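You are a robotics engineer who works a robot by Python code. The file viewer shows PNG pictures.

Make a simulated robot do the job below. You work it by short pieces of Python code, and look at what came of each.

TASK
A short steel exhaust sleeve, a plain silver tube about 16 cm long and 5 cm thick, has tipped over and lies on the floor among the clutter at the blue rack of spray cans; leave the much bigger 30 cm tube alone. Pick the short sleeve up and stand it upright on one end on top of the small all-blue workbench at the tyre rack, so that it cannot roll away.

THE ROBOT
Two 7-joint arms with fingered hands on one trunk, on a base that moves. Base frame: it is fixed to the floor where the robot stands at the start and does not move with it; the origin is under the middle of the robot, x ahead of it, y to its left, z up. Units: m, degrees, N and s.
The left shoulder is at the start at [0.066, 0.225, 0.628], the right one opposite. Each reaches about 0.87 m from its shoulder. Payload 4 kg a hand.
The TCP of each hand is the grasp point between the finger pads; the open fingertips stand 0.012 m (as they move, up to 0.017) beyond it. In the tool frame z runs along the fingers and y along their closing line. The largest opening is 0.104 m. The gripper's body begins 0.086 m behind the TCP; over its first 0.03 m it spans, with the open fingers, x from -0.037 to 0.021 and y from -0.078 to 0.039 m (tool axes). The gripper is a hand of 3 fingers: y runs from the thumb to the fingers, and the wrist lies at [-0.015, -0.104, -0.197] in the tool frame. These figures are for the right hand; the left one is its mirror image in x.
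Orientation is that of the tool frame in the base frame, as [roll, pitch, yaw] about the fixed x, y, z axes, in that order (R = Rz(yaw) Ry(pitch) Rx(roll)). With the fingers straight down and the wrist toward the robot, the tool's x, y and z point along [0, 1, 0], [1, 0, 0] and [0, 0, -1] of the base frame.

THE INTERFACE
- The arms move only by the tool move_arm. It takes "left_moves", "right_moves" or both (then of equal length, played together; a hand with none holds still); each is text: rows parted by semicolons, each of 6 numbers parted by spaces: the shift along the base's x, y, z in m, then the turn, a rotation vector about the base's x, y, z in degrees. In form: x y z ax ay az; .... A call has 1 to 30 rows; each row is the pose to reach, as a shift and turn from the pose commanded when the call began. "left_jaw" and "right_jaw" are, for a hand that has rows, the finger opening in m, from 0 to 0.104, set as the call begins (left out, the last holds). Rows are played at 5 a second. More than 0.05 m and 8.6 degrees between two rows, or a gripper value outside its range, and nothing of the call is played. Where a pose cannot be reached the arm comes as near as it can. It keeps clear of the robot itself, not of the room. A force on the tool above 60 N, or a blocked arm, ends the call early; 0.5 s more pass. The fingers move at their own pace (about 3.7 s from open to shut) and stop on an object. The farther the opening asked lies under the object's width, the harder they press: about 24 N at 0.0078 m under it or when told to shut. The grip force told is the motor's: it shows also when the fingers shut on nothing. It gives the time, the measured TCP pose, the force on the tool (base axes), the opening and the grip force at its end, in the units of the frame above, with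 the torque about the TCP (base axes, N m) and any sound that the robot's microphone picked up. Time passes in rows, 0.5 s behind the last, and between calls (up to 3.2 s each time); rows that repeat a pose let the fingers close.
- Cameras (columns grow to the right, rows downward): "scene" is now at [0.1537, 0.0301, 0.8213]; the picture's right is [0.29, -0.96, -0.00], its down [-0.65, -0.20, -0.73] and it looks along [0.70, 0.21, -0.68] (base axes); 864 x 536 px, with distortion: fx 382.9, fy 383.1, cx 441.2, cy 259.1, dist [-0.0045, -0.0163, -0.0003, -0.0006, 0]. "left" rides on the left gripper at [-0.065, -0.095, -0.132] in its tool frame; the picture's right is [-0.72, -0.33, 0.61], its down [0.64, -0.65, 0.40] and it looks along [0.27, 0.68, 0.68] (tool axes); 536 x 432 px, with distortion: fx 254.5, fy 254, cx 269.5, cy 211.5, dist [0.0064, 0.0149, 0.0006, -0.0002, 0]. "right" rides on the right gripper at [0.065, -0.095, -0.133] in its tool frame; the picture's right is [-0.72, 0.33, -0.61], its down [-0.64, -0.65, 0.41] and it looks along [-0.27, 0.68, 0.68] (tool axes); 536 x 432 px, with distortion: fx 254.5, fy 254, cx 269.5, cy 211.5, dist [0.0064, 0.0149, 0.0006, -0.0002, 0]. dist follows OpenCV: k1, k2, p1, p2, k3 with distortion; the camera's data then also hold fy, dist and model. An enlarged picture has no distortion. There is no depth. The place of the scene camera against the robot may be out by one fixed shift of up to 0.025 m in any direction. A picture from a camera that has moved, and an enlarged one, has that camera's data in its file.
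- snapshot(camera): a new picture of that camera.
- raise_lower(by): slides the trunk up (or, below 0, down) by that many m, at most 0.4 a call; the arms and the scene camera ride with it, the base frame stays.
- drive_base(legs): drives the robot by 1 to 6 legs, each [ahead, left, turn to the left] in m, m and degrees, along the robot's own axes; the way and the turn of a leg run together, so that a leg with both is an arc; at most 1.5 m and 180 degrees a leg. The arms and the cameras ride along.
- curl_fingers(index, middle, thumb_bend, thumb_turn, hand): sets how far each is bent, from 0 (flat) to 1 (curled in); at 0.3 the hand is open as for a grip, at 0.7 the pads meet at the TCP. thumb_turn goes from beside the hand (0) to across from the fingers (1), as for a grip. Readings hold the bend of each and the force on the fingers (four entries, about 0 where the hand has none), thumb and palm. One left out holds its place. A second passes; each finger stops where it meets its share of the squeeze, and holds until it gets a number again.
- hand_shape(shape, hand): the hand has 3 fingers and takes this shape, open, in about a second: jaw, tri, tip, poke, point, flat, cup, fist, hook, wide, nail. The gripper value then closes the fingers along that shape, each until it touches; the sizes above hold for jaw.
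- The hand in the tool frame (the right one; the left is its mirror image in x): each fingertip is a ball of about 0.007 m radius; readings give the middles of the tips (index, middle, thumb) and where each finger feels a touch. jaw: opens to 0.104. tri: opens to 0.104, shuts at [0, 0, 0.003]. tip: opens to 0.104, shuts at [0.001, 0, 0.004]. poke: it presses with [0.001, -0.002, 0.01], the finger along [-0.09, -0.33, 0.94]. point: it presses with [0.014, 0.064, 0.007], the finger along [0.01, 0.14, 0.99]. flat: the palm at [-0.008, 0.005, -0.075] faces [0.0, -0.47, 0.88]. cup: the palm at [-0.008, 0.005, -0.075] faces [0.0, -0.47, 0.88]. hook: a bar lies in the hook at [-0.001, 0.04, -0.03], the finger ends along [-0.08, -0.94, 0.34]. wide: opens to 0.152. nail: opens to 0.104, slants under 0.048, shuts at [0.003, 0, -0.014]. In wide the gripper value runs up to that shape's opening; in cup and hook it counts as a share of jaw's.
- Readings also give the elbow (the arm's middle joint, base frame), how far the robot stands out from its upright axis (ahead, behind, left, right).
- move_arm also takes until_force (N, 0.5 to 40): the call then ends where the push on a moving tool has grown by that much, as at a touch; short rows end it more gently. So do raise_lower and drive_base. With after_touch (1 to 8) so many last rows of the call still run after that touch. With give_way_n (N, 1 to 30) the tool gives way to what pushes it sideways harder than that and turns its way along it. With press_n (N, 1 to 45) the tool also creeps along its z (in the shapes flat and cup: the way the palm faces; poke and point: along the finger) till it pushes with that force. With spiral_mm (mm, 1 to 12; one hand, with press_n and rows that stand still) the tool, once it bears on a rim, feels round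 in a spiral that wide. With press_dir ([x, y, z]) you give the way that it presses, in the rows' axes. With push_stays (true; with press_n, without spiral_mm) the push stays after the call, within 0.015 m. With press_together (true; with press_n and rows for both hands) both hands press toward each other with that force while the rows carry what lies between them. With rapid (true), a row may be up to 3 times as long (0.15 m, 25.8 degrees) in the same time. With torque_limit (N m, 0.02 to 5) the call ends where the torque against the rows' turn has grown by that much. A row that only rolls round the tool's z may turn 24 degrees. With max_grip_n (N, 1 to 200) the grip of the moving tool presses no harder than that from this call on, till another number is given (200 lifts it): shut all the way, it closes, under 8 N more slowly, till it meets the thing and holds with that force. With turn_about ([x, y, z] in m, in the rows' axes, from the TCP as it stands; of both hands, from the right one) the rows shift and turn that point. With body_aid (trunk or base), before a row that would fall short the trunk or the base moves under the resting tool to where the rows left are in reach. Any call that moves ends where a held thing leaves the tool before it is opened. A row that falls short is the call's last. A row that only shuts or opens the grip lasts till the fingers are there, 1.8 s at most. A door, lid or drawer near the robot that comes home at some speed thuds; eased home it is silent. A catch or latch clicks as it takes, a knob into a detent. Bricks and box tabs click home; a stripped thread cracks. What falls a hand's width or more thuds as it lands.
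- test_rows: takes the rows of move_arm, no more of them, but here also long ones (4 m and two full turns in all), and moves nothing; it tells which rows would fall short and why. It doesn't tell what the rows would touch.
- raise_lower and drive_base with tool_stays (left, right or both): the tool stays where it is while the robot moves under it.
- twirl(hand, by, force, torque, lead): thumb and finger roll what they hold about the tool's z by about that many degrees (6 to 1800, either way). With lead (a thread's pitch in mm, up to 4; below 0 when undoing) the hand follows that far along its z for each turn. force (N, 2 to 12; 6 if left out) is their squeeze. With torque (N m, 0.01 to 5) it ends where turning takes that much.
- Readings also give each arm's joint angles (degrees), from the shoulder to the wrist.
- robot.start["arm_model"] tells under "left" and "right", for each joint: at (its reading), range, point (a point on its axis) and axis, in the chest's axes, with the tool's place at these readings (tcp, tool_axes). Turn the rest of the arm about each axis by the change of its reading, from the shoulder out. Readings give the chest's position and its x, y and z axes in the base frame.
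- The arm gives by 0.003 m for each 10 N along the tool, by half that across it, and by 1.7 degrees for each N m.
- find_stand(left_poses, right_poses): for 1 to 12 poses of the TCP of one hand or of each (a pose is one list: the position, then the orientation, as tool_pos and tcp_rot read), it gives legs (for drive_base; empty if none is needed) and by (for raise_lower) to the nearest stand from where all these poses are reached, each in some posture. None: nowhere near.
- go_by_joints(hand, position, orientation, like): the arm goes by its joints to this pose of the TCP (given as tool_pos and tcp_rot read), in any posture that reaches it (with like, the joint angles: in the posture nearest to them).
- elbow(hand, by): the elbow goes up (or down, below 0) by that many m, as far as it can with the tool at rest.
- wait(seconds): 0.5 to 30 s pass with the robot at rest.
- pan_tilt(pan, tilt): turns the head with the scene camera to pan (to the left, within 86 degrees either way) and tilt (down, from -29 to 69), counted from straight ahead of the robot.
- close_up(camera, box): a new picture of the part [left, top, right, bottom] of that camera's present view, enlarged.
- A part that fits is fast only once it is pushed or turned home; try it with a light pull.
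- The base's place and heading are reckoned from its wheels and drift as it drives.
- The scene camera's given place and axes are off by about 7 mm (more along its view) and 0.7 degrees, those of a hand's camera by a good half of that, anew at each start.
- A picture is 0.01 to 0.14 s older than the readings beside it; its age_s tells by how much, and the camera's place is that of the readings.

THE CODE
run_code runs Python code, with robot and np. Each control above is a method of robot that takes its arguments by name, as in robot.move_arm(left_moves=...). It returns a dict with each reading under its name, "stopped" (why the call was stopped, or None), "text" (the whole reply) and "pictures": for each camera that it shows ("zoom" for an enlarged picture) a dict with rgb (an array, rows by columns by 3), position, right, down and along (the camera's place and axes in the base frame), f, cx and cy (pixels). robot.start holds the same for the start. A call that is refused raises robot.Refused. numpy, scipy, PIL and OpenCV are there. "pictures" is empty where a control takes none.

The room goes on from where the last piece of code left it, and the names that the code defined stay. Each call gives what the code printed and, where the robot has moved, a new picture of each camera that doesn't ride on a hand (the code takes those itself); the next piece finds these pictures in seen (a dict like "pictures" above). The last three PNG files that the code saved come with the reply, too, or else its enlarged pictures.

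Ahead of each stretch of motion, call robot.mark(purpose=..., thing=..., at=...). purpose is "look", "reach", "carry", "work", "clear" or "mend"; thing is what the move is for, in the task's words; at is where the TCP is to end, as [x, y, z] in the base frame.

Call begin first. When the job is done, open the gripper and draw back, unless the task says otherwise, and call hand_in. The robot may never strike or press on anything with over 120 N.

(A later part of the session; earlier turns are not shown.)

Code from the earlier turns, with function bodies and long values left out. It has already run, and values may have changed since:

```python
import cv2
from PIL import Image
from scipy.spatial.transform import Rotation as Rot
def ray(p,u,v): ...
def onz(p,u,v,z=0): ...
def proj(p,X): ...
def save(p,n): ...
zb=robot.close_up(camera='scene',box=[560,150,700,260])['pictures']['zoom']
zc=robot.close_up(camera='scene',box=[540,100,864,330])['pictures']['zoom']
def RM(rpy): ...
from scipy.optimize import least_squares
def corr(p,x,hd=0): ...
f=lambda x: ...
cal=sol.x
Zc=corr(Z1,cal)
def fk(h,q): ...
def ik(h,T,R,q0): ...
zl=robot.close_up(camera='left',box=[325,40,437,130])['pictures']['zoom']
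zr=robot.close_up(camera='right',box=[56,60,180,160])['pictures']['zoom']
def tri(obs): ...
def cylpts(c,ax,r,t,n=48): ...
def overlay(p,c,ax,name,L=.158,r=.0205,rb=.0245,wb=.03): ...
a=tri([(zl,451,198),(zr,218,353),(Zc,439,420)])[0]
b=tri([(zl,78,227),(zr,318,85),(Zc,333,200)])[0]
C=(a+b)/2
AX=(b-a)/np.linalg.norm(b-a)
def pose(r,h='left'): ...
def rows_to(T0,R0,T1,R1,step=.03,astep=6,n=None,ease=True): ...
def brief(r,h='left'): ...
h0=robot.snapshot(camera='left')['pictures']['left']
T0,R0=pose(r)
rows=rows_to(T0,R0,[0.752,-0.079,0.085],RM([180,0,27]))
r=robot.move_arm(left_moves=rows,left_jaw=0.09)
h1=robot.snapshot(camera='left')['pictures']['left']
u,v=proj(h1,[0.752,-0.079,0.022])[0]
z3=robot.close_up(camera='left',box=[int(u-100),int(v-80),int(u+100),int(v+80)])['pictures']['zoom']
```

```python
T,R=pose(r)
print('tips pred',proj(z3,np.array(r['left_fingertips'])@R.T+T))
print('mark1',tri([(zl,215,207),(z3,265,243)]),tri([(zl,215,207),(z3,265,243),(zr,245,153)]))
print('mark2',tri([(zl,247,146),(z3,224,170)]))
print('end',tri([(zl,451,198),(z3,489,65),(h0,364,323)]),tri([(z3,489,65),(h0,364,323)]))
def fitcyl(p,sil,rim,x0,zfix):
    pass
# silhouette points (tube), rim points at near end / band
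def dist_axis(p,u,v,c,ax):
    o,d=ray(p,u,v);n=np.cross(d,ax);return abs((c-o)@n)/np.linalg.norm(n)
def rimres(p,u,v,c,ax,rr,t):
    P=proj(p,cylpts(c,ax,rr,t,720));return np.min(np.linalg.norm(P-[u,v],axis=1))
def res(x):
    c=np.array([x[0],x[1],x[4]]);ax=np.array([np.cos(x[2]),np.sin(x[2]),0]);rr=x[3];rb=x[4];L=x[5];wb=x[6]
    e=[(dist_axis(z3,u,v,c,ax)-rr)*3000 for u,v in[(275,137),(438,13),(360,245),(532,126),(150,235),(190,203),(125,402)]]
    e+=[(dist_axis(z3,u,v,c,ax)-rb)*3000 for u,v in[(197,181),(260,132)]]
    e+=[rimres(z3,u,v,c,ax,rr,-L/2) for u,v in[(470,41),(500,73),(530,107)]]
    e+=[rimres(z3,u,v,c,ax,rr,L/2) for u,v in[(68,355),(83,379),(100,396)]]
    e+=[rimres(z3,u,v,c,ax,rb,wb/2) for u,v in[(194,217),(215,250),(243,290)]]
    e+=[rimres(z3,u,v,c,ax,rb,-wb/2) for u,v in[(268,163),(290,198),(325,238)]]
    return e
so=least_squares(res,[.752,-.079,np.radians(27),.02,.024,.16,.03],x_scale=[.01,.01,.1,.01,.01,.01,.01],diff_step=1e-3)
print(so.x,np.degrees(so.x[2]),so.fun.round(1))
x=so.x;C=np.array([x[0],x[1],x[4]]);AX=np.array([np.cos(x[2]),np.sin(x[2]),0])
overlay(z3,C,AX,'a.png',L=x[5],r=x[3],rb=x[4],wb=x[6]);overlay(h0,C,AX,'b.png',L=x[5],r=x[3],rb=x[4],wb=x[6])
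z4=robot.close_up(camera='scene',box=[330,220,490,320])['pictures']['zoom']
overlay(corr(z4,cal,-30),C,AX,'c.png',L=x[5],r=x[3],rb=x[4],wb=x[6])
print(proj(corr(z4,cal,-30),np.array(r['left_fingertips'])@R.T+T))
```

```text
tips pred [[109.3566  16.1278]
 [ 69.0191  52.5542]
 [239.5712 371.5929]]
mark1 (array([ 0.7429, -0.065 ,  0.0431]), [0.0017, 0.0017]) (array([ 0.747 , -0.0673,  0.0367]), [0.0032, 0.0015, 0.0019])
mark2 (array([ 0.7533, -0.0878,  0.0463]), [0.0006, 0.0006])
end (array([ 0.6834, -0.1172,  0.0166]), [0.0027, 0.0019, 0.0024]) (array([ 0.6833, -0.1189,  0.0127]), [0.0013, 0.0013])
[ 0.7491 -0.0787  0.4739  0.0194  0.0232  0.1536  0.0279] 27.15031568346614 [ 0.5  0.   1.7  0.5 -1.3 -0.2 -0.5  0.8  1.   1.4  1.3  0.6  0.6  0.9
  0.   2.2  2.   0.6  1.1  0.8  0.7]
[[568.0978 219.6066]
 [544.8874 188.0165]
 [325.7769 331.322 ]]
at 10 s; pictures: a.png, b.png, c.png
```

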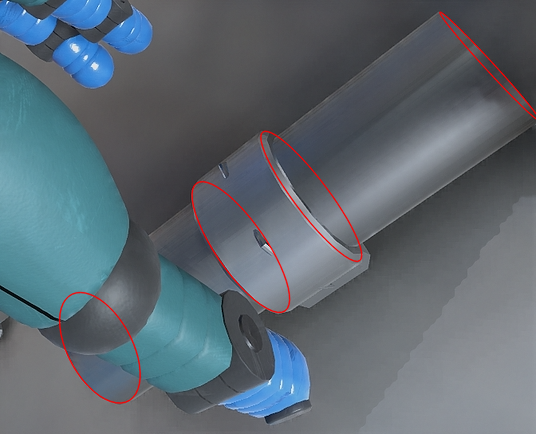

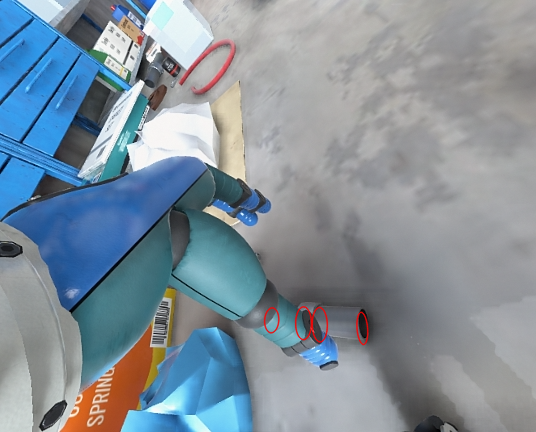

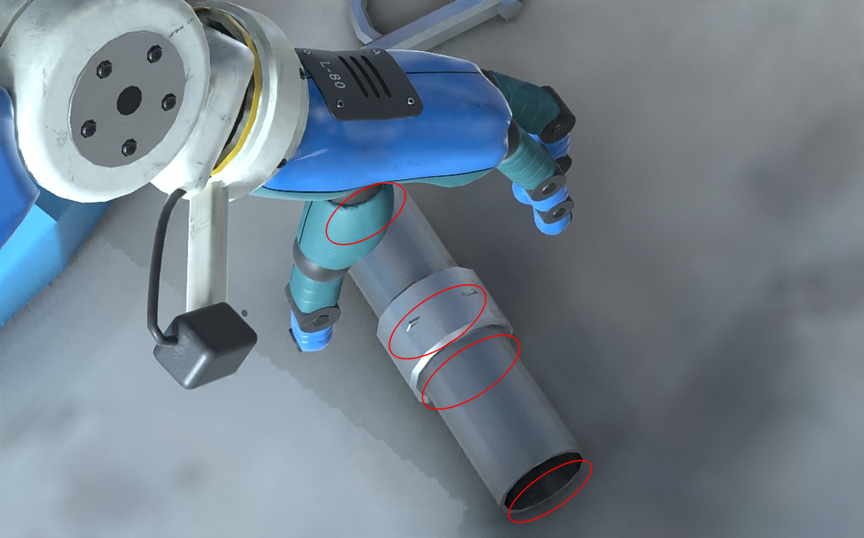

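```python
robot.mark(purpose='reach',thing='short steel exhaust sleeve',at=[0.7545,-0.0832,0.022])
T0,R0=pose(r)
r=robot.move_arm(left_moves=rows_to(T0,R0,[0.7545,-0.0832,0.022],RM([180,0,27.1]),n=5))
brief(r)
z5=robot.close_up(camera='left',box=[200,130,460,380])['pictures']['zoom']
z6=robot.close_up(camera='scene',box=[340,235,480,325])['pictures']['zoom']
```

```text
stopped None
time_s: 11.4
left_tool_pos: [0.7541, -0.0834, 0.02]
left_tcp_rot: [-180.0, -0.1, 27.0]
left_ft_force: [-0.9, 0.3, 0.6]
left_wrist_torque: [0.01, -0.05, 0.0]
left_gripper_width: 0.0906
left_grip_force: 0.1
left_shape: jaw
left_bend: [0.35, 0.35, 0.35, 0.98]
left_finger forces: [0.0, 0.0, 0.1, 0.1, 0.0, 0.0]
left_fingertips: [[-0.0067, 0.0524, 0.0041], [0.0108, 0.0523, 0.0039], [-0.0003, -0.0531, 0.0029]]
left_joint angles: [-1.9, 31.4, -20.1, 81.6, 50.7, -37.0, -33.0]
left_elbow: [0.496, 0.2049, 0.3477]
left joints allow a turn about the tool's z of: [160.0, -30.0]
trunk travel left (down, up): [-0.043, 0.897]
robot x, y, heading: [0.2244, -0.0843, -29.9]
stands out: [0.577, 0.344, 0.457, 0.478]
chest position: [0.2283, -0.084, 0.6273]
chest axes: [[0.8658, -0.5003, -0.0016], [0.5003, 0.8658, 0.0001], [0.0013, -0.0008, 1.0]]
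head pan, tilt: [25.1, 58.0]
at 11 s; pictures: scene, 031_zoom.png, 032_zoom.png
```

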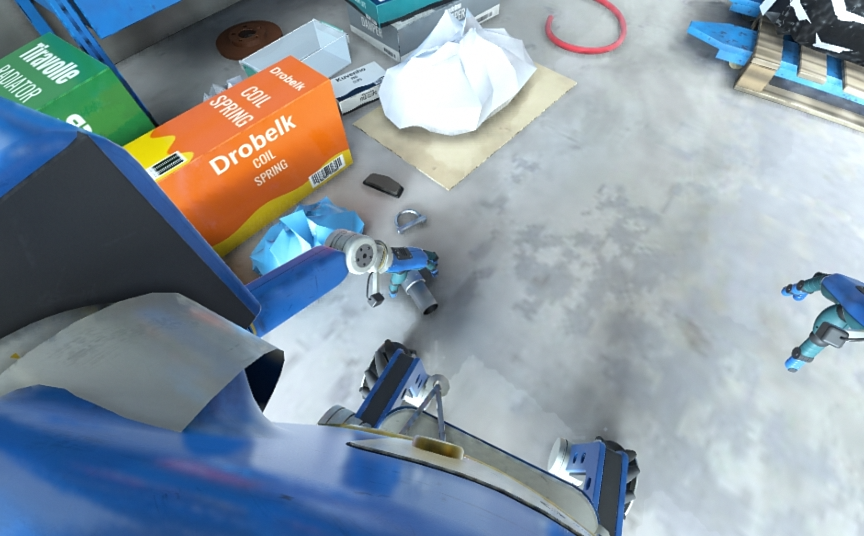

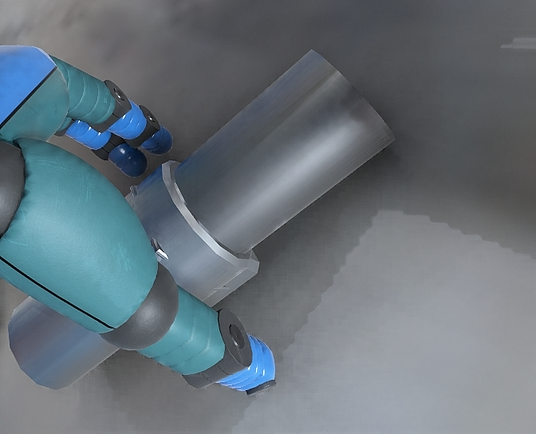

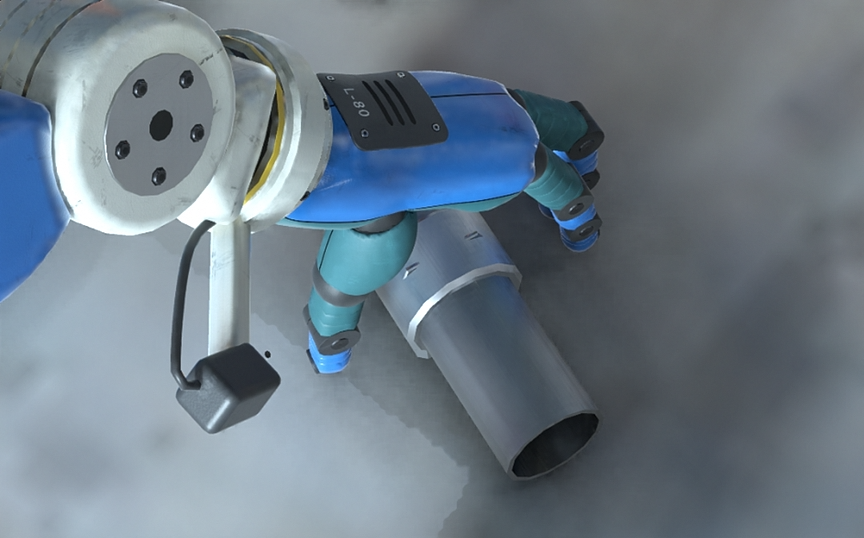

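```python
r=robot.move_arm(left_moves='; '.join(['0 0 0.001 0 0 0']*9),left_jaw=0.03)
brief(r)
z5=robot.close_up(camera='left',box=[200,130,460,380])['pictures']['zoom']
z6=robot.close_up(camera='scene',box=[340,235,480,325])['pictures']['zoom']
```

```text
stopped None
time_s: 13.9
left_tool_pos: [0.754, -0.0841, 0.0204]
left_tcp_rot: [-180.0, -0.1, 27.0]
left_ft_force: [0.0, 0.1, -0.7]
left_mean force: [-0.08, -0.07, -0.14]
left_wrist_torque: [0.01, 0.0, -0.01]
left_gripper_width: 0.0374
left_grip_force: 23.5
left_shape: jaw
left_bend: [0.57, 0.57, 0.55, 1.0]
left_finger forces: [14.1, 8.5, 0.0, 0.0, 21.9, 0.0]
left_fingertips: [[-0.0067, 0.0234, 0.0042], [0.0107, 0.0246, 0.0043], [-0.0012, -0.0328, 0.0027]]
left_touch: [[-0.0067, 0.0195, 0.0017], [0.0106, 0.0196, 0.0021], [0.0005, -0.0283, 0.0]]
left_joint angles: [-2.1, 31.4, -20.1, 82.0, 50.4, -37.1, -32.8]
left_elbow: [0.496, 0.2049, 0.3477]
left joints allow a turn about the tool's z of: [160.0, -30.0]
trunk travel left (down, up): [-0.043, 0.897]
robot x, y, heading: [0.2245, -0.0843, -29.9]
stands out: [0.577, 0.344, 0.457, 0.478]
chest position: [0.2286, -0.0839, 0.6272]
chest axes: [[0.8658, -0.5003, -0.002], [0.5003, 0.8658, -0.0002], [0.0018, -0.0008, 1.0]]
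head pan, tilt: [25.1, 58.0]
at 14 s; pictures: scene, 035_zoom.png, 036_zoom.png
```

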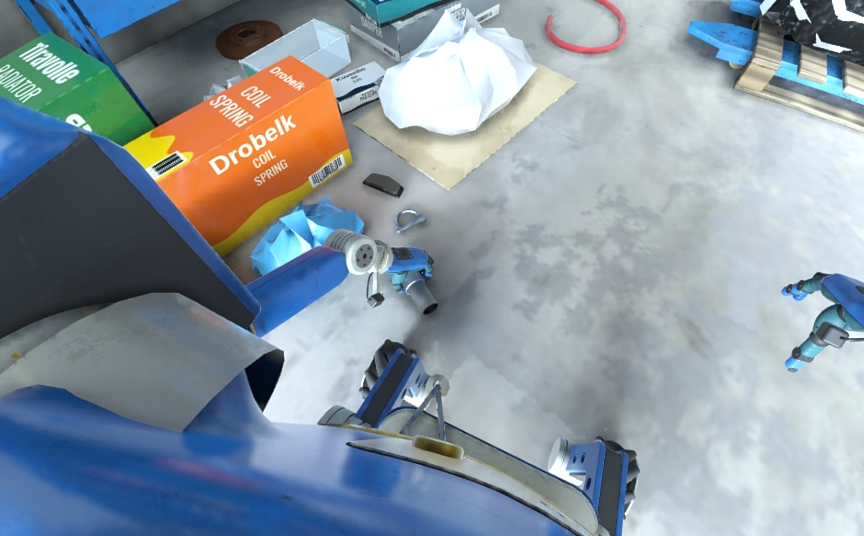

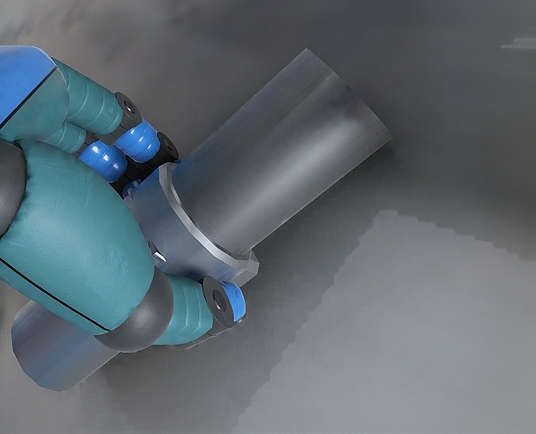

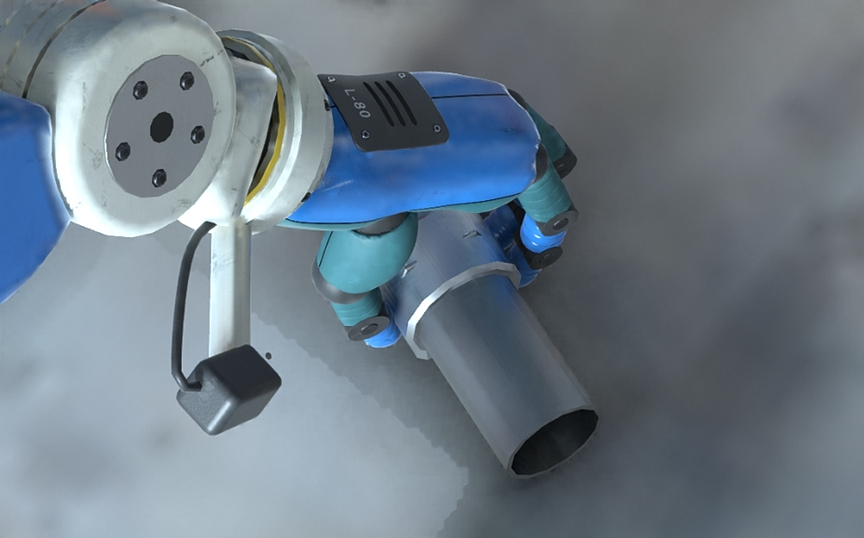

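```python
robot.mark(purpose='carry',thing='short steel exhaust sleeve',at=[0.754,-0.084,0.15])
T0,R0=pose(r)
r=robot.move_arm(left_moves=rows_to(T0,R0,T0+[0,0,.13],R0,n=6),left_jaw=0.027)
brief(r)
z7=robot.close_up(camera='left',box=[200,130,460,380])['pictures']['zoom']
def Rup(yaw,pitch=0):
    y=np.radians(yaw);z=np.array([np.cos(y),np.sin(y),0]);x=np.array([0,0,-1.])
    return np.stack([x,np.cross(z,x),z],1)
def Rz(a): return Rot.from_euler('z',a,degrees=True).as_matrix()
for T in([.5,.1,-.2],[.5,.1,-.1],[.55,.12,-.15],[.65,.15,-.2],[.7,.15,-.15],[.7,.15,-.25]):
  for yw in(-45,-25):
    q,e=ik('left',np.array(T),Rup(yw),r['left_joint angles']);print(T,yw,q.round(0),round(e,2),fk('left',q)[2][[3,5]].round(2).tolist())
```

```text
stopped None
time_s: 16.1
left_tool_pos: [0.7552, -0.0834, 0.1522]
left_tcp_rot: [-180.0, -0.1, 27.0]
left_ft_force: [-0.1, -0.5, -3.9]
left_wrist_torque: [-0.01, -0.06, -0.01]
left_gripper_width: 0.0374
left_grip_force: 23.7
left_shape: jaw
left_bend: [0.57, 0.57, 0.55, 1.0]
left_finger forces: [14.1, 8.3, 0.0, 0.0, 21.9, 0.0]
left_fingertips: [[-0.0067, 0.0234, 0.0042], [0.0107, 0.0246, 0.0043], [-0.0012, -0.0328, 0.0027]]
left_touch: [[-0.0075, 0.0204, 0.0024], [0.011, 0.0203, 0.0023], [-0.0002, -0.0285, 0.0002]]
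left_joint angles: [-5.7, 38.5, -12.6, 107.2, 46.2, -54.9, -17.7]
left_elbow: [0.4967, 0.2465, 0.3733]
left joints allow a turn about the tool's z of: [190.0, -50.0]
trunk travel left (down, up): [-0.043, 0.897]
robot x, y, heading: [0.2244, -0.0843, -29.9]
stands out: [0.577, 0.344, 0.496, 0.478]
chest position: [0.2286, -0.0839, 0.6272]
chest axes: [[0.8658, -0.5003, -0.002], [0.5003, 0.8658, -0.0003], [0.0019, -0.0007, 1.0]]
head pan, tilt: [25.1, 58.0]
[0.5, 0.1, -0.2] -45 [-26. -20. -10. 131.  30. -27.  42.] 0.01 [[-0.02, 0.11, -0.28], [0.29, 0.17, -0.22]]
[0.5, 0.1, -0.2] -25 [-24. -10. -28. 128. 112.  29. -44.] 0.01 [[-0.03, 0.15, -0.3], [0.28, 0.09, -0.22]]
[0.5, 0.1, -0.1] -45 [-15. -20. -12. 141.   9. -40.  62.] 9.52 [[0.03, 0.11, -0.3], [0.29, 0.16, -0.13]]
[0.5, 0.1, -0.1] -25 [-19. -20. -30. 139. -50. -39. 104.] 0.02 [[0.01, 0.1, -0.29], [0.28, 0.09, -0.12]]
[0.55, 0.12, -0.15] -45 [ -9. -20.  -2. 131.  19. -38.  54.] 0.01 [[0.05, 0.12, -0.3], [0.34, 0.19, -0.17]]
[0.55, 0.12, -0.15] -25 [-14. -20. -18. 128. -44. -30. 106.] 0.02 [[0.03, 0.11, -0.3], [0.33, 0.11, -0.17]]
[0.65, 0.15, -0.2] -45 [  9. -20.  16. 108.  35. -33.  37.] 0.01 [[0.14, 0.12, -0.3], [0.44, 0.22, -0.22]]
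[0.65, 0.15, -0.2] -25 [  4. -20.   1. 108. -38. -21. 105.] 0.03 [[0.12, 0.12, -0.3], [0.43, 0.14, -0.22]]
[0.7, 0.15, -0.15] -45 [ 22. -20.  23. 104.  26. -38.  43.] 0.01 [[0.2, 0.12, -0.27], [0.49, 0.22, -0.17]]
[0.7, 0.15, -0.15] -25 [ 17. -20.   7. 103. -34. -27. 100.] 0.02 [[0.18, 0.11, -0.28], [0.48, 0.14, -0.17]]
[0.7, 0.15, -0.25] -45 [ 15. -15.  18.  91.  48. -24.  26.] 0.0 [[0.17, 0.15, -0.29], [0.49, 0.22, -0.27]]
[0.7, 0.15, -0.25] -25 [ 12. -20.  10.  91. -55. -11. 123.] 0.07 [[0.16, 0.12, -0.29], [0.48, 0.14, -0.26]]
at 16 s; pictures: scene, 039_zoom.png
```

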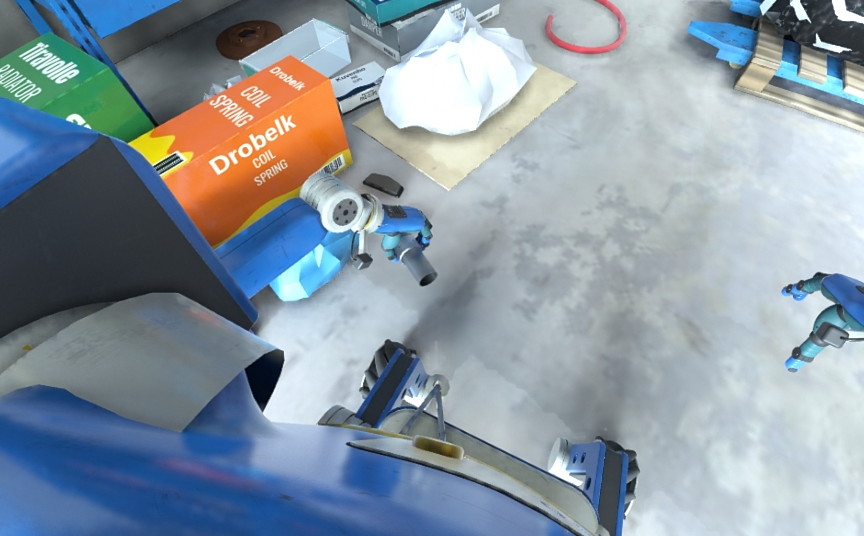

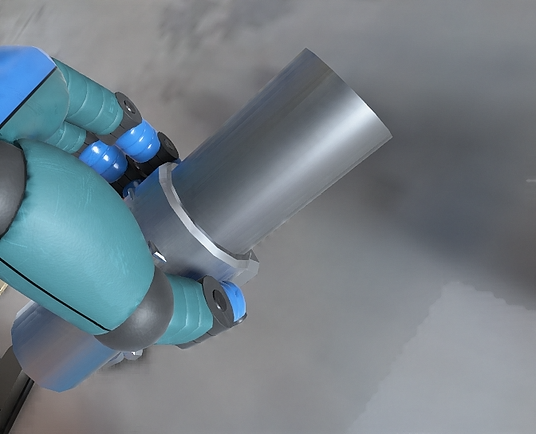

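```python
def base(r):
    x,y,hd=r['robot x, y, heading'];return np.array(r['chest position']),np.array(r['chest axes']).T,hd
cp,Rc,hd=base(r)
T0,R0=pose(r)
T1=cp+Rz(hd)@np.array([.52,.17,-.24]);R1=Rup(hd-50)
rows=rows_to(T0,R0,T1,R1)
print(T1,len(rows.split(';')),robot.test_rows(left_moves=rows)['text'])
q=r['left_joint angles']
for row in rows.split(';'):
    v=np.array(row.split(),float)
    q,e=ik('left',Rc.T@(T0+v[:3]-cp),Rc.T@Rot.from_rotvec(np.radians(v[3:])).as_matrix()@R0,q)
    print(q.round(0),round(e,2),(fk('left',q)[2][[3,5]]@Rc.T+cp).round(2).tolist())
```

```text
[ 0.7641 -0.1957  0.3872] 19 every row is in reach
left fingertips at the last pose, as now bent (base frame): [[0.788, -0.194, 0.394], [0.789, -0.194, 0.376], [0.733, -0.203, 0.388]]
[ -6.  38. -11. 107.  48. -54. -17.] 0.0 [[0.49, 0.25, 0.37], [0.72, 0.02, 0.35]]
[ -7.  37. -10. 108.  51. -54. -16.] 0.0 [[0.49, 0.25, 0.37], [0.72, 0.03, 0.36]]
[ -7.  37.  -8. 108.  53. -53. -15.] 0.0 [[0.49, 0.25, 0.37], [0.73, 0.03, 0.36]]
[ -8.  36.  -6. 108.  56. -52. -13.] 0.0 [[0.48, 0.24, 0.36], [0.73, 0.04, 0.36]]
[ -9.  34.  -4. 109.  59. -51. -12.] 0.0 [[0.47, 0.24, 0.36], [0.72, 0.04, 0.36]]
[-10.  33.  -2. 109.  62. -50. -10.] 0.0 [[0.46, 0.24, 0.36], [0.72, 0.05, 0.37]]
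[-11.  31.  -0. 110.  65. -49.  -7.] 0.0 [[0.46, 0.23, 0.35], [0.72, 0.05, 0.37]]
[-12.  29.   2. 111.  67. -47.  -5.] 0.0 [[0.45, 0.23, 0.35], [0.72, 0.05, 0.37]]
[-12.  26.   3. 112.  68. -46.  -2.] 0.0 [[0.43, 0.22, 0.34], [0.71, 0.06, 0.37]]
[-13.  23.   4. 113.  70. -44.   2.] 0.0 [[0.42, 0.21, 0.34], [0.7, 0.05, 0.37]]
[-14.  20.   5. 114.  70. -42.   5.] 0.0 [[0.41, 0.2, 0.33], [0.69, 0.05, 0.36]]
[-15.  16.   6. 116.  69. -40.   9.] 0.0 [[0.4, 0.18, 0.32], [0.68, 0.04, 0.36]]
[-15.  12.   6. 117.  68. -38.  13.] 0.0 [[0.38, 0.17, 0.32], [0.67, 0.04, 0.36]]
[-16.   9.   6. 118.  67. -37.  17.] 0.0 [[0.37, 0.15, 0.32], [0.66, 0.03, 0.36]]
[-16.   5.   6. 119.  65. -35.  20.] 0.0 [[0.36, 0.13, 0.31], [0.65, 0.02, 0.36]]
[-17.   1.   6. 121.  63. -34.  24.] 0.0 [[0.35, 0.11, 0.31], [0.65, 0.01, 0.37]]
[-17.  -3.   6. 121.  60. -33.  26.] 0.0 [[0.34, 0.1, 0.31], [0.64, -0.0, 0.37]]
[-17.  -7.   6. 122.  59. -32.  28.] 0.0 [[0.33, 0.08, 0.31], [0.63, -0.01, 0.37]]
[-17.  -9.   6. 123.  57. -32.  30.] 0.0 [[0.32, 0.06, 0.32], [0.63, -0.02, 0.37]]
at 16 s; pictures: scene
```

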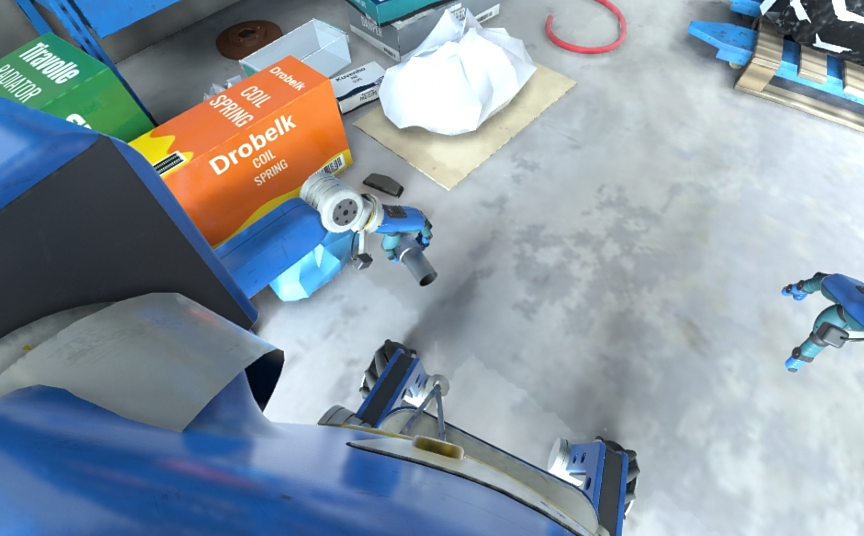

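```python
robot.mark(purpose='carry',thing='short steel exhaust sleeve',at=[float(T1[0]),float(T1[1]),float(T1[2]+.4)])
r=robot.move_arm(left_moves=rows)
print(r['stopped'],r['left_tool_pos'],r['left_ft_force'])
if r['stopped'] is None:
    r=robot.raise_lower(by=0.4)
    r=robot.pan_tilt(pan=-65,tilt=28)
brief(r)
z8=robot.close_up(camera='left',box=[200,130,460,380])['pictures']['zoom']
```

```text
None [0.7647, -0.1941, 0.3874] [-0.2, 0.6, -4.0]
stopped None
time_s: 29.2
left_tool_pos: [0.7644, -0.195, 0.7875]
left_tcp_rot: [114.7, 89.6, 34.9]
left_ft_force: [0.4, -0.4, -4.3]
left_wrist_torque: [-0.01, -0.02, -0.01]
left_gripper_width: 0.0367
left_grip_force: 24.0
left_shape: jaw
left_bend: [0.58, 0.57, 0.57, 1.0]
left_finger forces: [12.9, 9.9, 0.0, 0.0, 22.0, 0.0]
left_fingertips: [[-0.0079, 0.0224, 0.004], [0.0108, 0.0254, 0.0036], [0.0012, -0.031, 0.0026]]
left_touch: [[-0.0061, 0.0186, 0.0025], [0.0117, 0.0206, 0.0019], [0.001, -0.0278, -0.0009]]
left_joint angles: [-17.4, 12.9, -6.0, 123.0, 32.4, -15.0, 69.6]
left_elbow: [0.3698, 0.1723, 0.7226]
trunk travel left (down, up): [-0.443, 0.497]
robot x, y, heading: [0.2244, -0.0843, -29.9]
stands out: [0.578, 0.344, 0.35, 0.478]
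chest position: [0.2281, -0.0842, 1.0268]
chest axes: [[0.8658, -0.5003, -0.0018], [0.5003, 0.8658, 0.0004], [0.0014, -0.0013, 1.0]]
head pan, tilt: [-64.9, 28.1]
at 29 s; pictures: scene, 046_zoom.png
```

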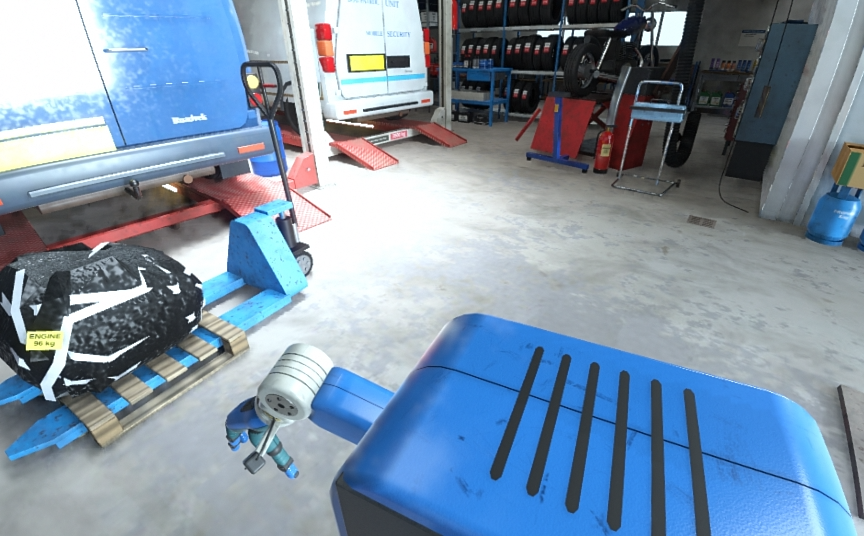

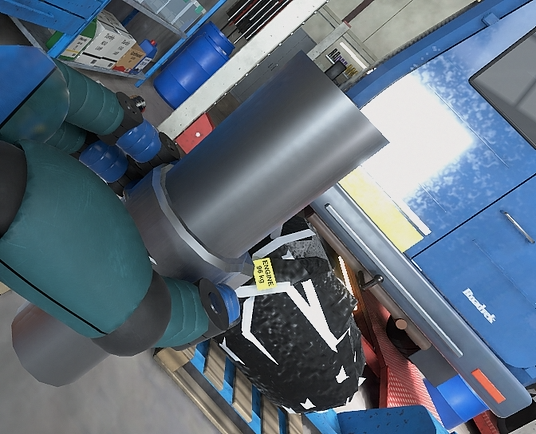

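```python
def floormap(p,xr,yr,res=100,z=0,name='m.png',grid=1.0,path=None):
    # picture: up = -y, right = -x
    W=int((xr[1]-xr[0])*res);H=int((yr[1]-yr[0])*res)
    xs=xr[1]-np.arange(W)/res;ys=yr[0]+np.arange(H)/res
    Xg,Yg=np.meshgrid(xs,ys);P=np.stack([Xg.ravel(),Yg.ravel(),np.full(Xg.size,z)],1)
    D=P-p['position'];a=D@p['along'];ok=(a>0.01)&(np.abs(D@p['right'])<1.35*a)&(np.abs(D@p['down'])<.9*a)
    uv=np.full((len(P),2),-10.);uv[ok]=proj(p,P[ok])
    im=cv2.remap(p['rgb'],uv[:,0].reshape(H,W).astype(np.float32),uv[:,1].reshape(H,W).astype(np.float32),cv2.INTER_LINEAR)
    px=lambda x,y:(int((xr[1]-x)*res),int((y-yr[0])*res))
    for x in np.arange(np.ceil(xr[0]/grid)*grid,xr[1],grid):
        cv2.line(im,px(x,yr[0]),px(x,yr[1]),(0,200,0),1);cv2.putText(im,f'{x:.1f}',(px(x,0)[0]+2,H-5),0,.45,(255,255,0),1)
    for y in np.arange(np.ceil(yr[0]/grid)*grid,yr[1],grid):
        cv2.line(im,px(xr[0],y),px(xr[1],y),(0,200,0),1);cv2.putText(im,f'{y:.1f}',(2,px(0,y)[1]-3),0,.45,(255,255,0),1)
    if path is not None:
        for q in path: cv2.circle(im,px(q[0],q[1]),3,(255,0,255),-1)
    Image.fromarray(im).save(name)
def sc(r,p=None):
    p=p or robot.snapshot(camera='scene')['pictures']['scene']
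    return corr(p,cal,r['robot x, y, heading'][2])
def sim(r,legs):
    x,y,h=r['robot x, y, heading'];out=[]
    for a,l,t in legs:
        for i in range(20):
            hh=np.radians(h+t/40);x+=(a*np.cos(hh)-l*np.sin(hh))/20;y+=(a*np.sin(hh)+l*np.cos(hh))/20;h+=t/20;out.append((x,y,h))
    return np.array(out)
def leg(p0,p1):
    t=p1[2]-p0[2];d=Rz(-(p0[2]+t/2))@np.array([p1[0]-p0[0],p1[1]-p0[1],0]);d/=np.sinc(t/360)
    return [round(float(d[0]),3),round(float(d[1]),3),round(float(t),1)]
S1=sc(r)
wp=[r['robot x, y, heading'],[0.08,-0.8,-98]]
legs=[leg(*wp),[1.5,0,0],[1.5,0,0]];print(legs);path=sim(r,legs);print(path[-1])
floormap(S1,(-3.5,2.5),(-9.5,0.5),res=90,path=path)
```

```text
[[0.615, -0.471, -68.1], [1.5, 0, 0], [1.5, 0, 0]]
[ -0.3374  -3.7707 -98.    ]
at 29 s; pictures: m.png
```

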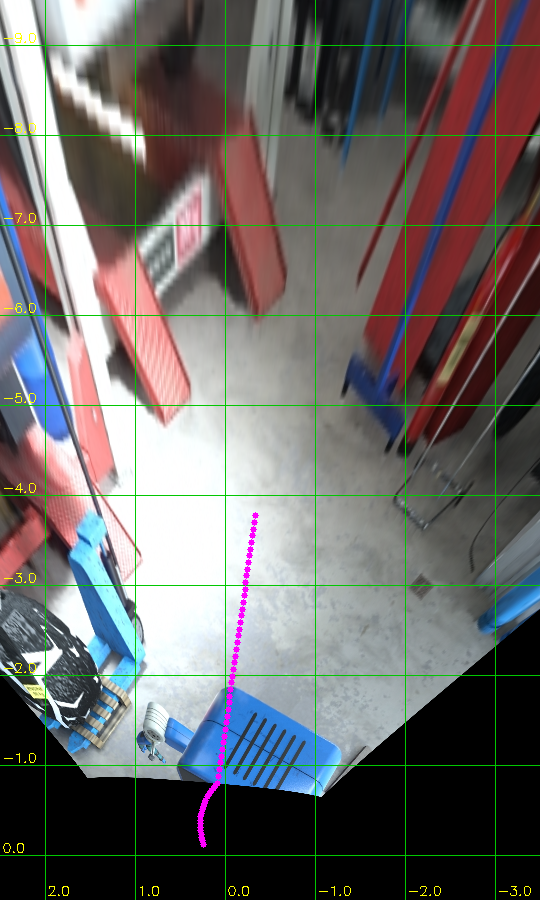

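```python
robot.mark(purpose='carry',thing='short steel exhaust sleeve',at=[-0.24,-4.3,0.79])
robot.pan_tilt(pan=-5,tilt=25)
r=robot.drive_base(legs=legs)
brief(r)
S2=sc(r)
floormap(S2,(-3.2,1.0),(-9.2,-4),res=170,grid=.5)
zz=robot.close_up(camera='scene',box=[300,60,640,290])['pictures']['zoom'];save(zz,'a.png');Zs2=sc(r,zz)
```

```text
stopped None
time_s: 49.1
left_tool_pos: [-0.2499, -4.3601, 0.7868]
left_tcp_rot: [113.7, 89.6, -34.1]
left_ft_force: [0.4, -1.0, -4.9]
left_wrist_torque: [-0.04, -0.01, -0.02]
left_gripper_width: 0.0364
left_grip_force: 24.5
left_shape: jaw
left_bend: [0.58, 0.58, 0.55, 1.0]
left_finger forces: [13.9, 9.0, 0.0, 0.1, 22.2, 0.0]
left_fingertips: [[-0.0058, 0.0224, 0.0043], [0.0104, 0.0242, 0.0027], [0.0016, -0.0301, 0.0033]]
left_touch: [[-0.0065, 0.019, 0.0016], [0.0095, 0.0207, 0.0019], [0.0009, -0.0287, -0.0023]]
left_joint angles: [-17.4, 12.9, -5.9, 123.1, 32.4, -15.2, 69.6]
left_elbow: [-0.0566, -3.859, 0.7212]
trunk travel left (down, up): [-0.443, 0.497]
robot x, y, heading: [-0.3472, -3.8221, -97.9]
stands out: [0.578, 0.346, 0.349, 0.478]
chest position: [-0.3491, -3.8224, 1.0273]
chest axes: [[-0.1408, -0.99, -0.0034], [0.99, -0.1408, 0.0003], [-0.0008, -0.0033, 1.0]]
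head pan, tilt: [-5.0, 24.9]
cut short: leg 1
at 49 s; pictures: scene, m.png, a.png
```

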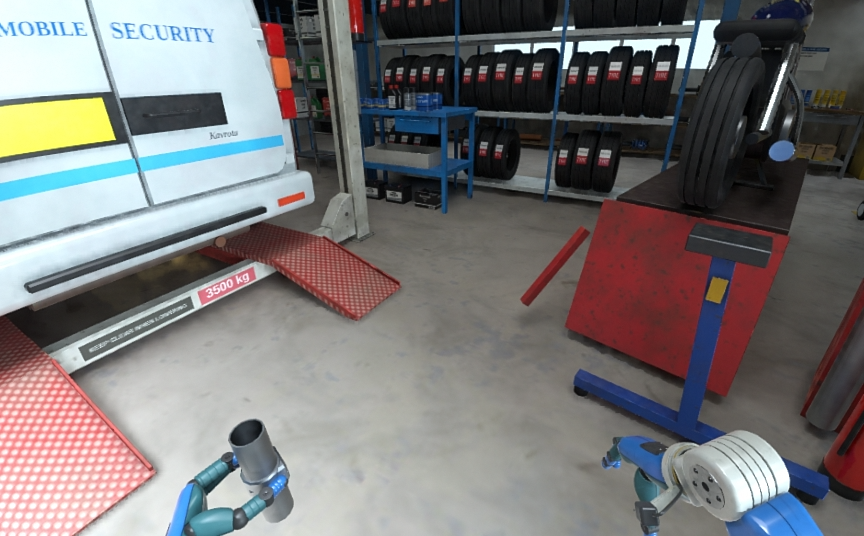

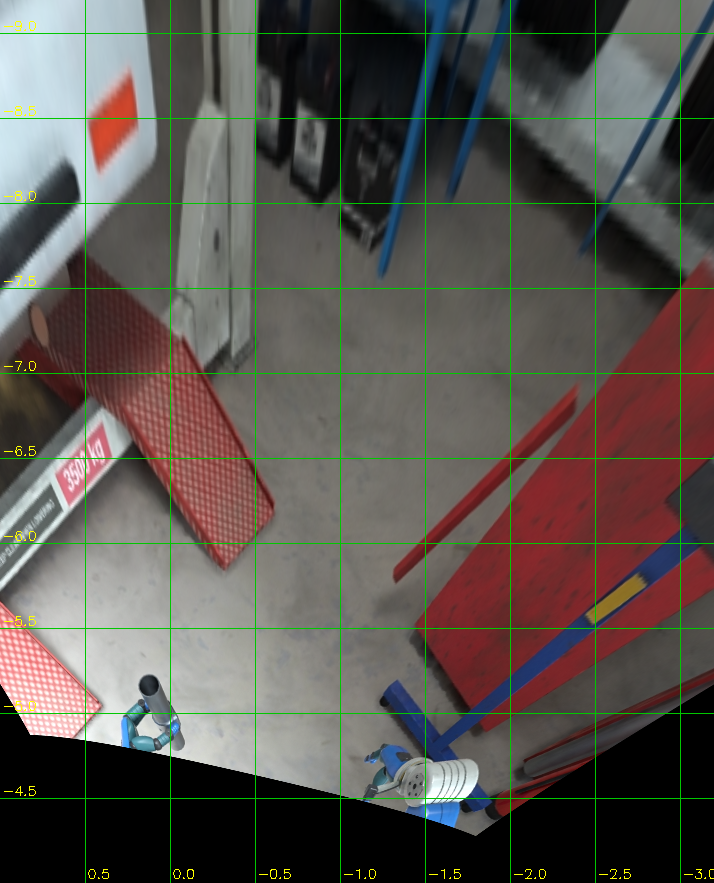

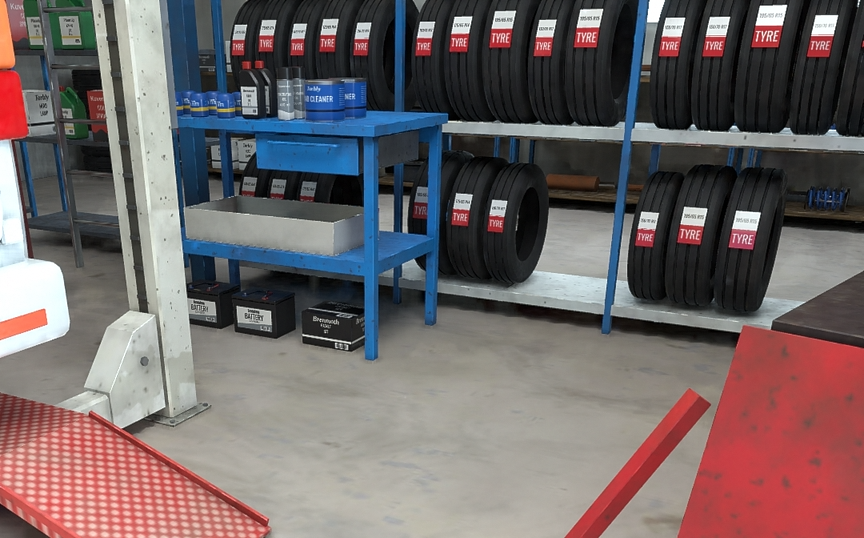

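```python
print(r['text'][-300:])
Zb=corr(zb,cal);Zcc=corr(zc,cal)
print('lever bottom',tri([(S2,526,302),(Zb,527,466),(S1,517,140)]))
print('lever top',tri([(Zs2,700,398),(Zb,664,317)]))
print('lift corner',tri([(Zs2,744,327),(Zb,706,256)]))
print('van reflector',tri([(S2,291,199),(Zb,59,282)]))
print('van light',tri([(S2,281,72),(Zb,83,63)]))
print('stand label',tri([(S2,716,290),(Zb,751,287)]))
print('bench corner',tri([(Zs2,376,126),(Zb,424,166)]))
def height(p,foot,top):
    F=onz(p,*foot);o,d=ray(p,*top);t=np.linalg.norm((F-o)[:2])/np.linalg.norm(d[:2]);return F,o+d*t
print(height(Zs2,(373,360),(376,126)),height(Zs2,(432,325),(447,114)))
print('ramp',onz(S2,357,322),onz(S2,401,289),'foot',onz(S2,575,393),'liftramp',onz(S2,566,330))
# base outline from the earlier downward picture
Pd=dict(S2);Pd.update({k:corr(z6,cal,-30)[k] for k in('position','right','down','along')})
for u,v,z in[(639,470,.1),(630,448,.1),(605,437,.1),(360,385,.1),(385,343,.1),(400,342,.1)]:
    print(Rz(30)@(onz(Pd,u,v,z)-[.2245,-.0843,0]))
zz=robot.close_up(camera='scene',box=[480,200,800,420])['pictures']['zoom']
zz=robot.close_up(camera='scene',box=[350,75,494,165])['pictures']['zoom'];Zs2b=sc(r,zz)
z9=robot.close_up(camera='left',box=[200,130,460,380])['pictures']['zoom']
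```

```text
left (down, up): [-0.443, 0.497]
robot x, y, heading: [-0.3472, -3.8221, -97.9]
stands out: [0.578, 0.346, 0.349, 0.478]
chest position: [-0.3491, -3.8224, 1.0273]
chest axes: [[-0.1408, -0.99, -0.0034], [0.99, -0.1408, 0.0003], [-0.0008, -0.0033, 1.0]]
head pan, tilt: [-5.0, 24.9]
cut short: leg 1
lever bottom (array([-1.2571, -5.6019,  0.1538]), [0.0327, 0.0216, 0.0115])
lever top (array([-1.5456, -5.6122,  0.548 ]), [0.0277, 0.0277])
lift corner (array([-1.6341, -5.6296,  0.703 ]), [0.0283, 0.0283])
van reflector (array([-0.0428, -6.1701,  0.6243]), [0.0168, 0.0168])
van light (array([-0.0904, -6.1164,  1.2696]), [0.0002, 0.0002])
stand label (array([-1.4684, -4.7887,  0.6629]), [0.0243, 0.0243])
bench corner (array([-1.3016, -7.6184,  0.9658]), [0.0381, 0.0381])
(array([-1.2447, -7.5576,  0.    ]), array([-1.2525, -7.5557,  0.9523])) (array([-1.649, -8.008,  0.   ]), array([-1.6824, -7.9973,  0.96  ]))
ramp [-0.3196 -5.8307  0.    ] [-0.6099 -6.1451  0.    ] foot [-1.2304 -5.0682  0.    ] liftramp [-1.4275 -5.4965  0.    ]
[ 0.2742 -0.2271  0.1   ]
[ 0.3    -0.2077  0.1   ]
[ 0.2994 -0.1671  0.1   ]
[0.2017 0.2391 0.1   ]
[0.2864 0.2371 0.1   ]
[0.2998 0.2129 0.1   ]
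at 49 s; pictures: 054_zoom.png, 055_zoom.png, 056_zoom.png
```

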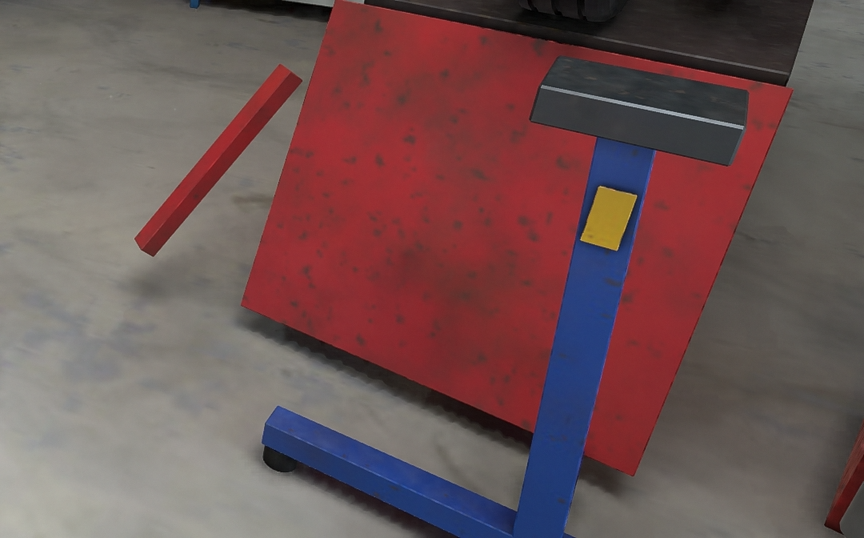

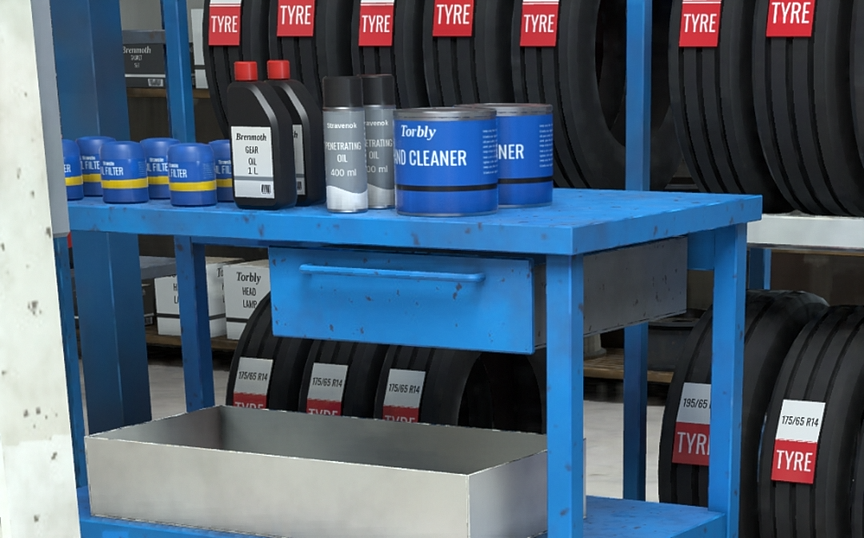

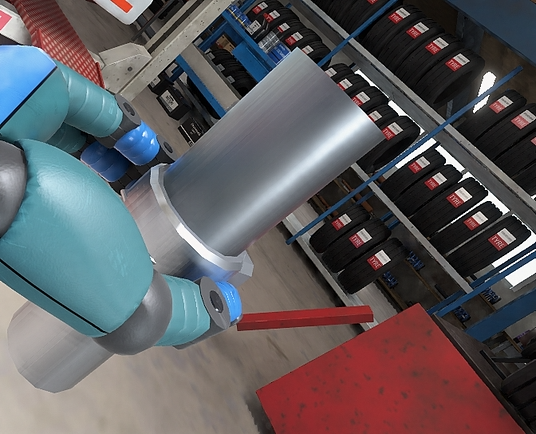

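```python
obs=dict(ramp1=(-.32,-5.83),rampm=(-.465,-5.99),ramp2=(-.61,-6.15),foot=(-1.22,-5.06),lever=(-1.24,-5.62),lever2=(-1.29,-5.75),rampL=(.41,-5.04),post=(-.5,-7.15),leg=(-1.245,-7.56))
def clear(path,obs,hx=(-.35,.32),hy=.25):
    out={}
    for n,o in obs.items():
        m=9
        for x,y,h in path:
            d=Rz(-h)@np.array([o[0]-x,o[1]-y,0]);m=min(m,np.hypot(max(hx[0]-d[0],d[0]-hx[1],0),max(abs(d[1])-hy,0)))
        out[n]=round(float(m),3)
    return out
wp=[r['robot x, y, heading'],[-0.50,-4.85,-101],[-0.79,-5.63,-119],[-1.13,-6.24,-119],[-1.42,-6.72,-100]]
legs=[leg(wp[i],wp[i+1]) for i in range(len(wp)-1)];print(legs)
path=sim(r,legs);print(clear(path,obs))
print('arms',clear(path,dict(standtop=(-1.35,-4.88),van=(-.1,-6.12),post=(-.5,-7.15),moto=(-1.85,-5.45)),hx=(-.35,.58),hy=.48))
floormap(S2,(-3.2,1.0),(-9.2,-4),res=170,grid=.5,path=path)
```

```text
[[1.039, 0.018, -3.1], [0.836, -0.006, -18.0], [0.698, -0.002, 0.0], [0.552, -0.114, 19.0]]
{'ramp1': 0.239, 'rampm': 0.195, 'ramp2': 0.16, 'foot': 0.384, 'lever': 0.147, 'lever2': 0.12, 'rampL': 0.661, 'post': 0.727, 'leg': 0.482}
arms {'standtop': 0.337, 'van': 0.307, 'post': 0.497, 'moto': 0.509}
at 49 s; pictures: m.png
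```

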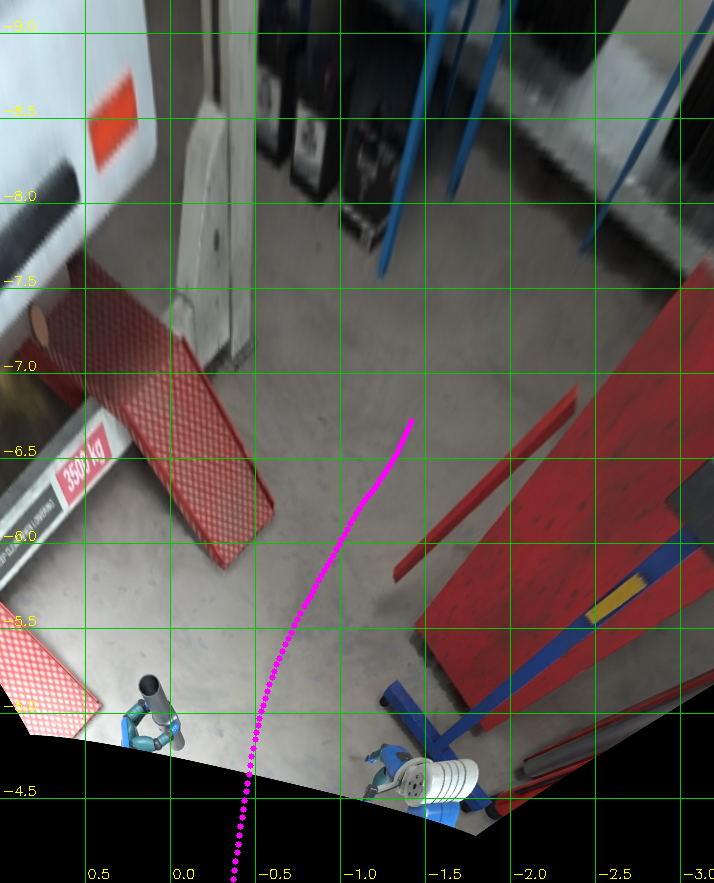

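```python
robot.mark(purpose='carry',thing='short steel exhaust sleeve',at=[-0.43,-5.39,1.16])
r=robot.raise_lower(by=0.37)
robot.pan_tilt(pan=-5,tilt=42)
r=robot.drive_base(legs=legs[:1])
brief(r)
S3=sc(r)
floormap(S3,(-3.2,1.0),(-9,-4.8),res=200,grid=.5,path=path)
z10=robot.close_up(camera='left',box=[200,130,460,380])['pictures']['zoom'];save(z10,'a.png')
```

```text
stopped None
time_s: 61.0
left_tool_pos: [-0.4305, -5.4026, 1.1583]
left_tcp_rot: [85.9, 89.6, -64.4]
left_ft_force: [-0.1, -0.8, -3.4]
left_wrist_torque: [-0.06, 0.01, 0.01]
left_gripper_width: 0.0358
left_grip_force: 24.4
left_shape: jaw
left_bend: [0.58, 0.58, 0.55, 1.0]
left_finger forces: [13.8, 9.0, 0.1, 0.1, 22.2, 0.1]
left_fingertips: [[-0.0046, 0.0229, 0.0034], [0.0127, 0.0237, 0.0038], [0.0003, -0.0299, 0.002]]
left_touch: [[-0.0051, 0.0189, 0.0023], [0.0119, 0.0195, 0.0025], [0.0003, -0.0265, -0.0026]]
left_joint angles: [-17.5, 13.0, -6.0, 123.0, 32.4, -15.0, 69.6]
left_elbow: [-0.2195, -4.9092, 1.0933]
trunk travel left (down, up): [-0.814, 0.126]
robot x, y, heading: [-0.5054, -4.8607, -100.5]
stands out: [0.577, 0.331, 0.349, 0.478]
chest position: [-0.5069, -4.8608, 1.3974]
chest axes: [[-0.1809, -0.9835, -0.0009], [0.9835, -0.1809, 0.0004], [-0.0006, -0.0008, 1.0]]
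head pan, tilt: [-5.0, 42.1]
at 61 s; pictures: scene, m.png, a.png
```

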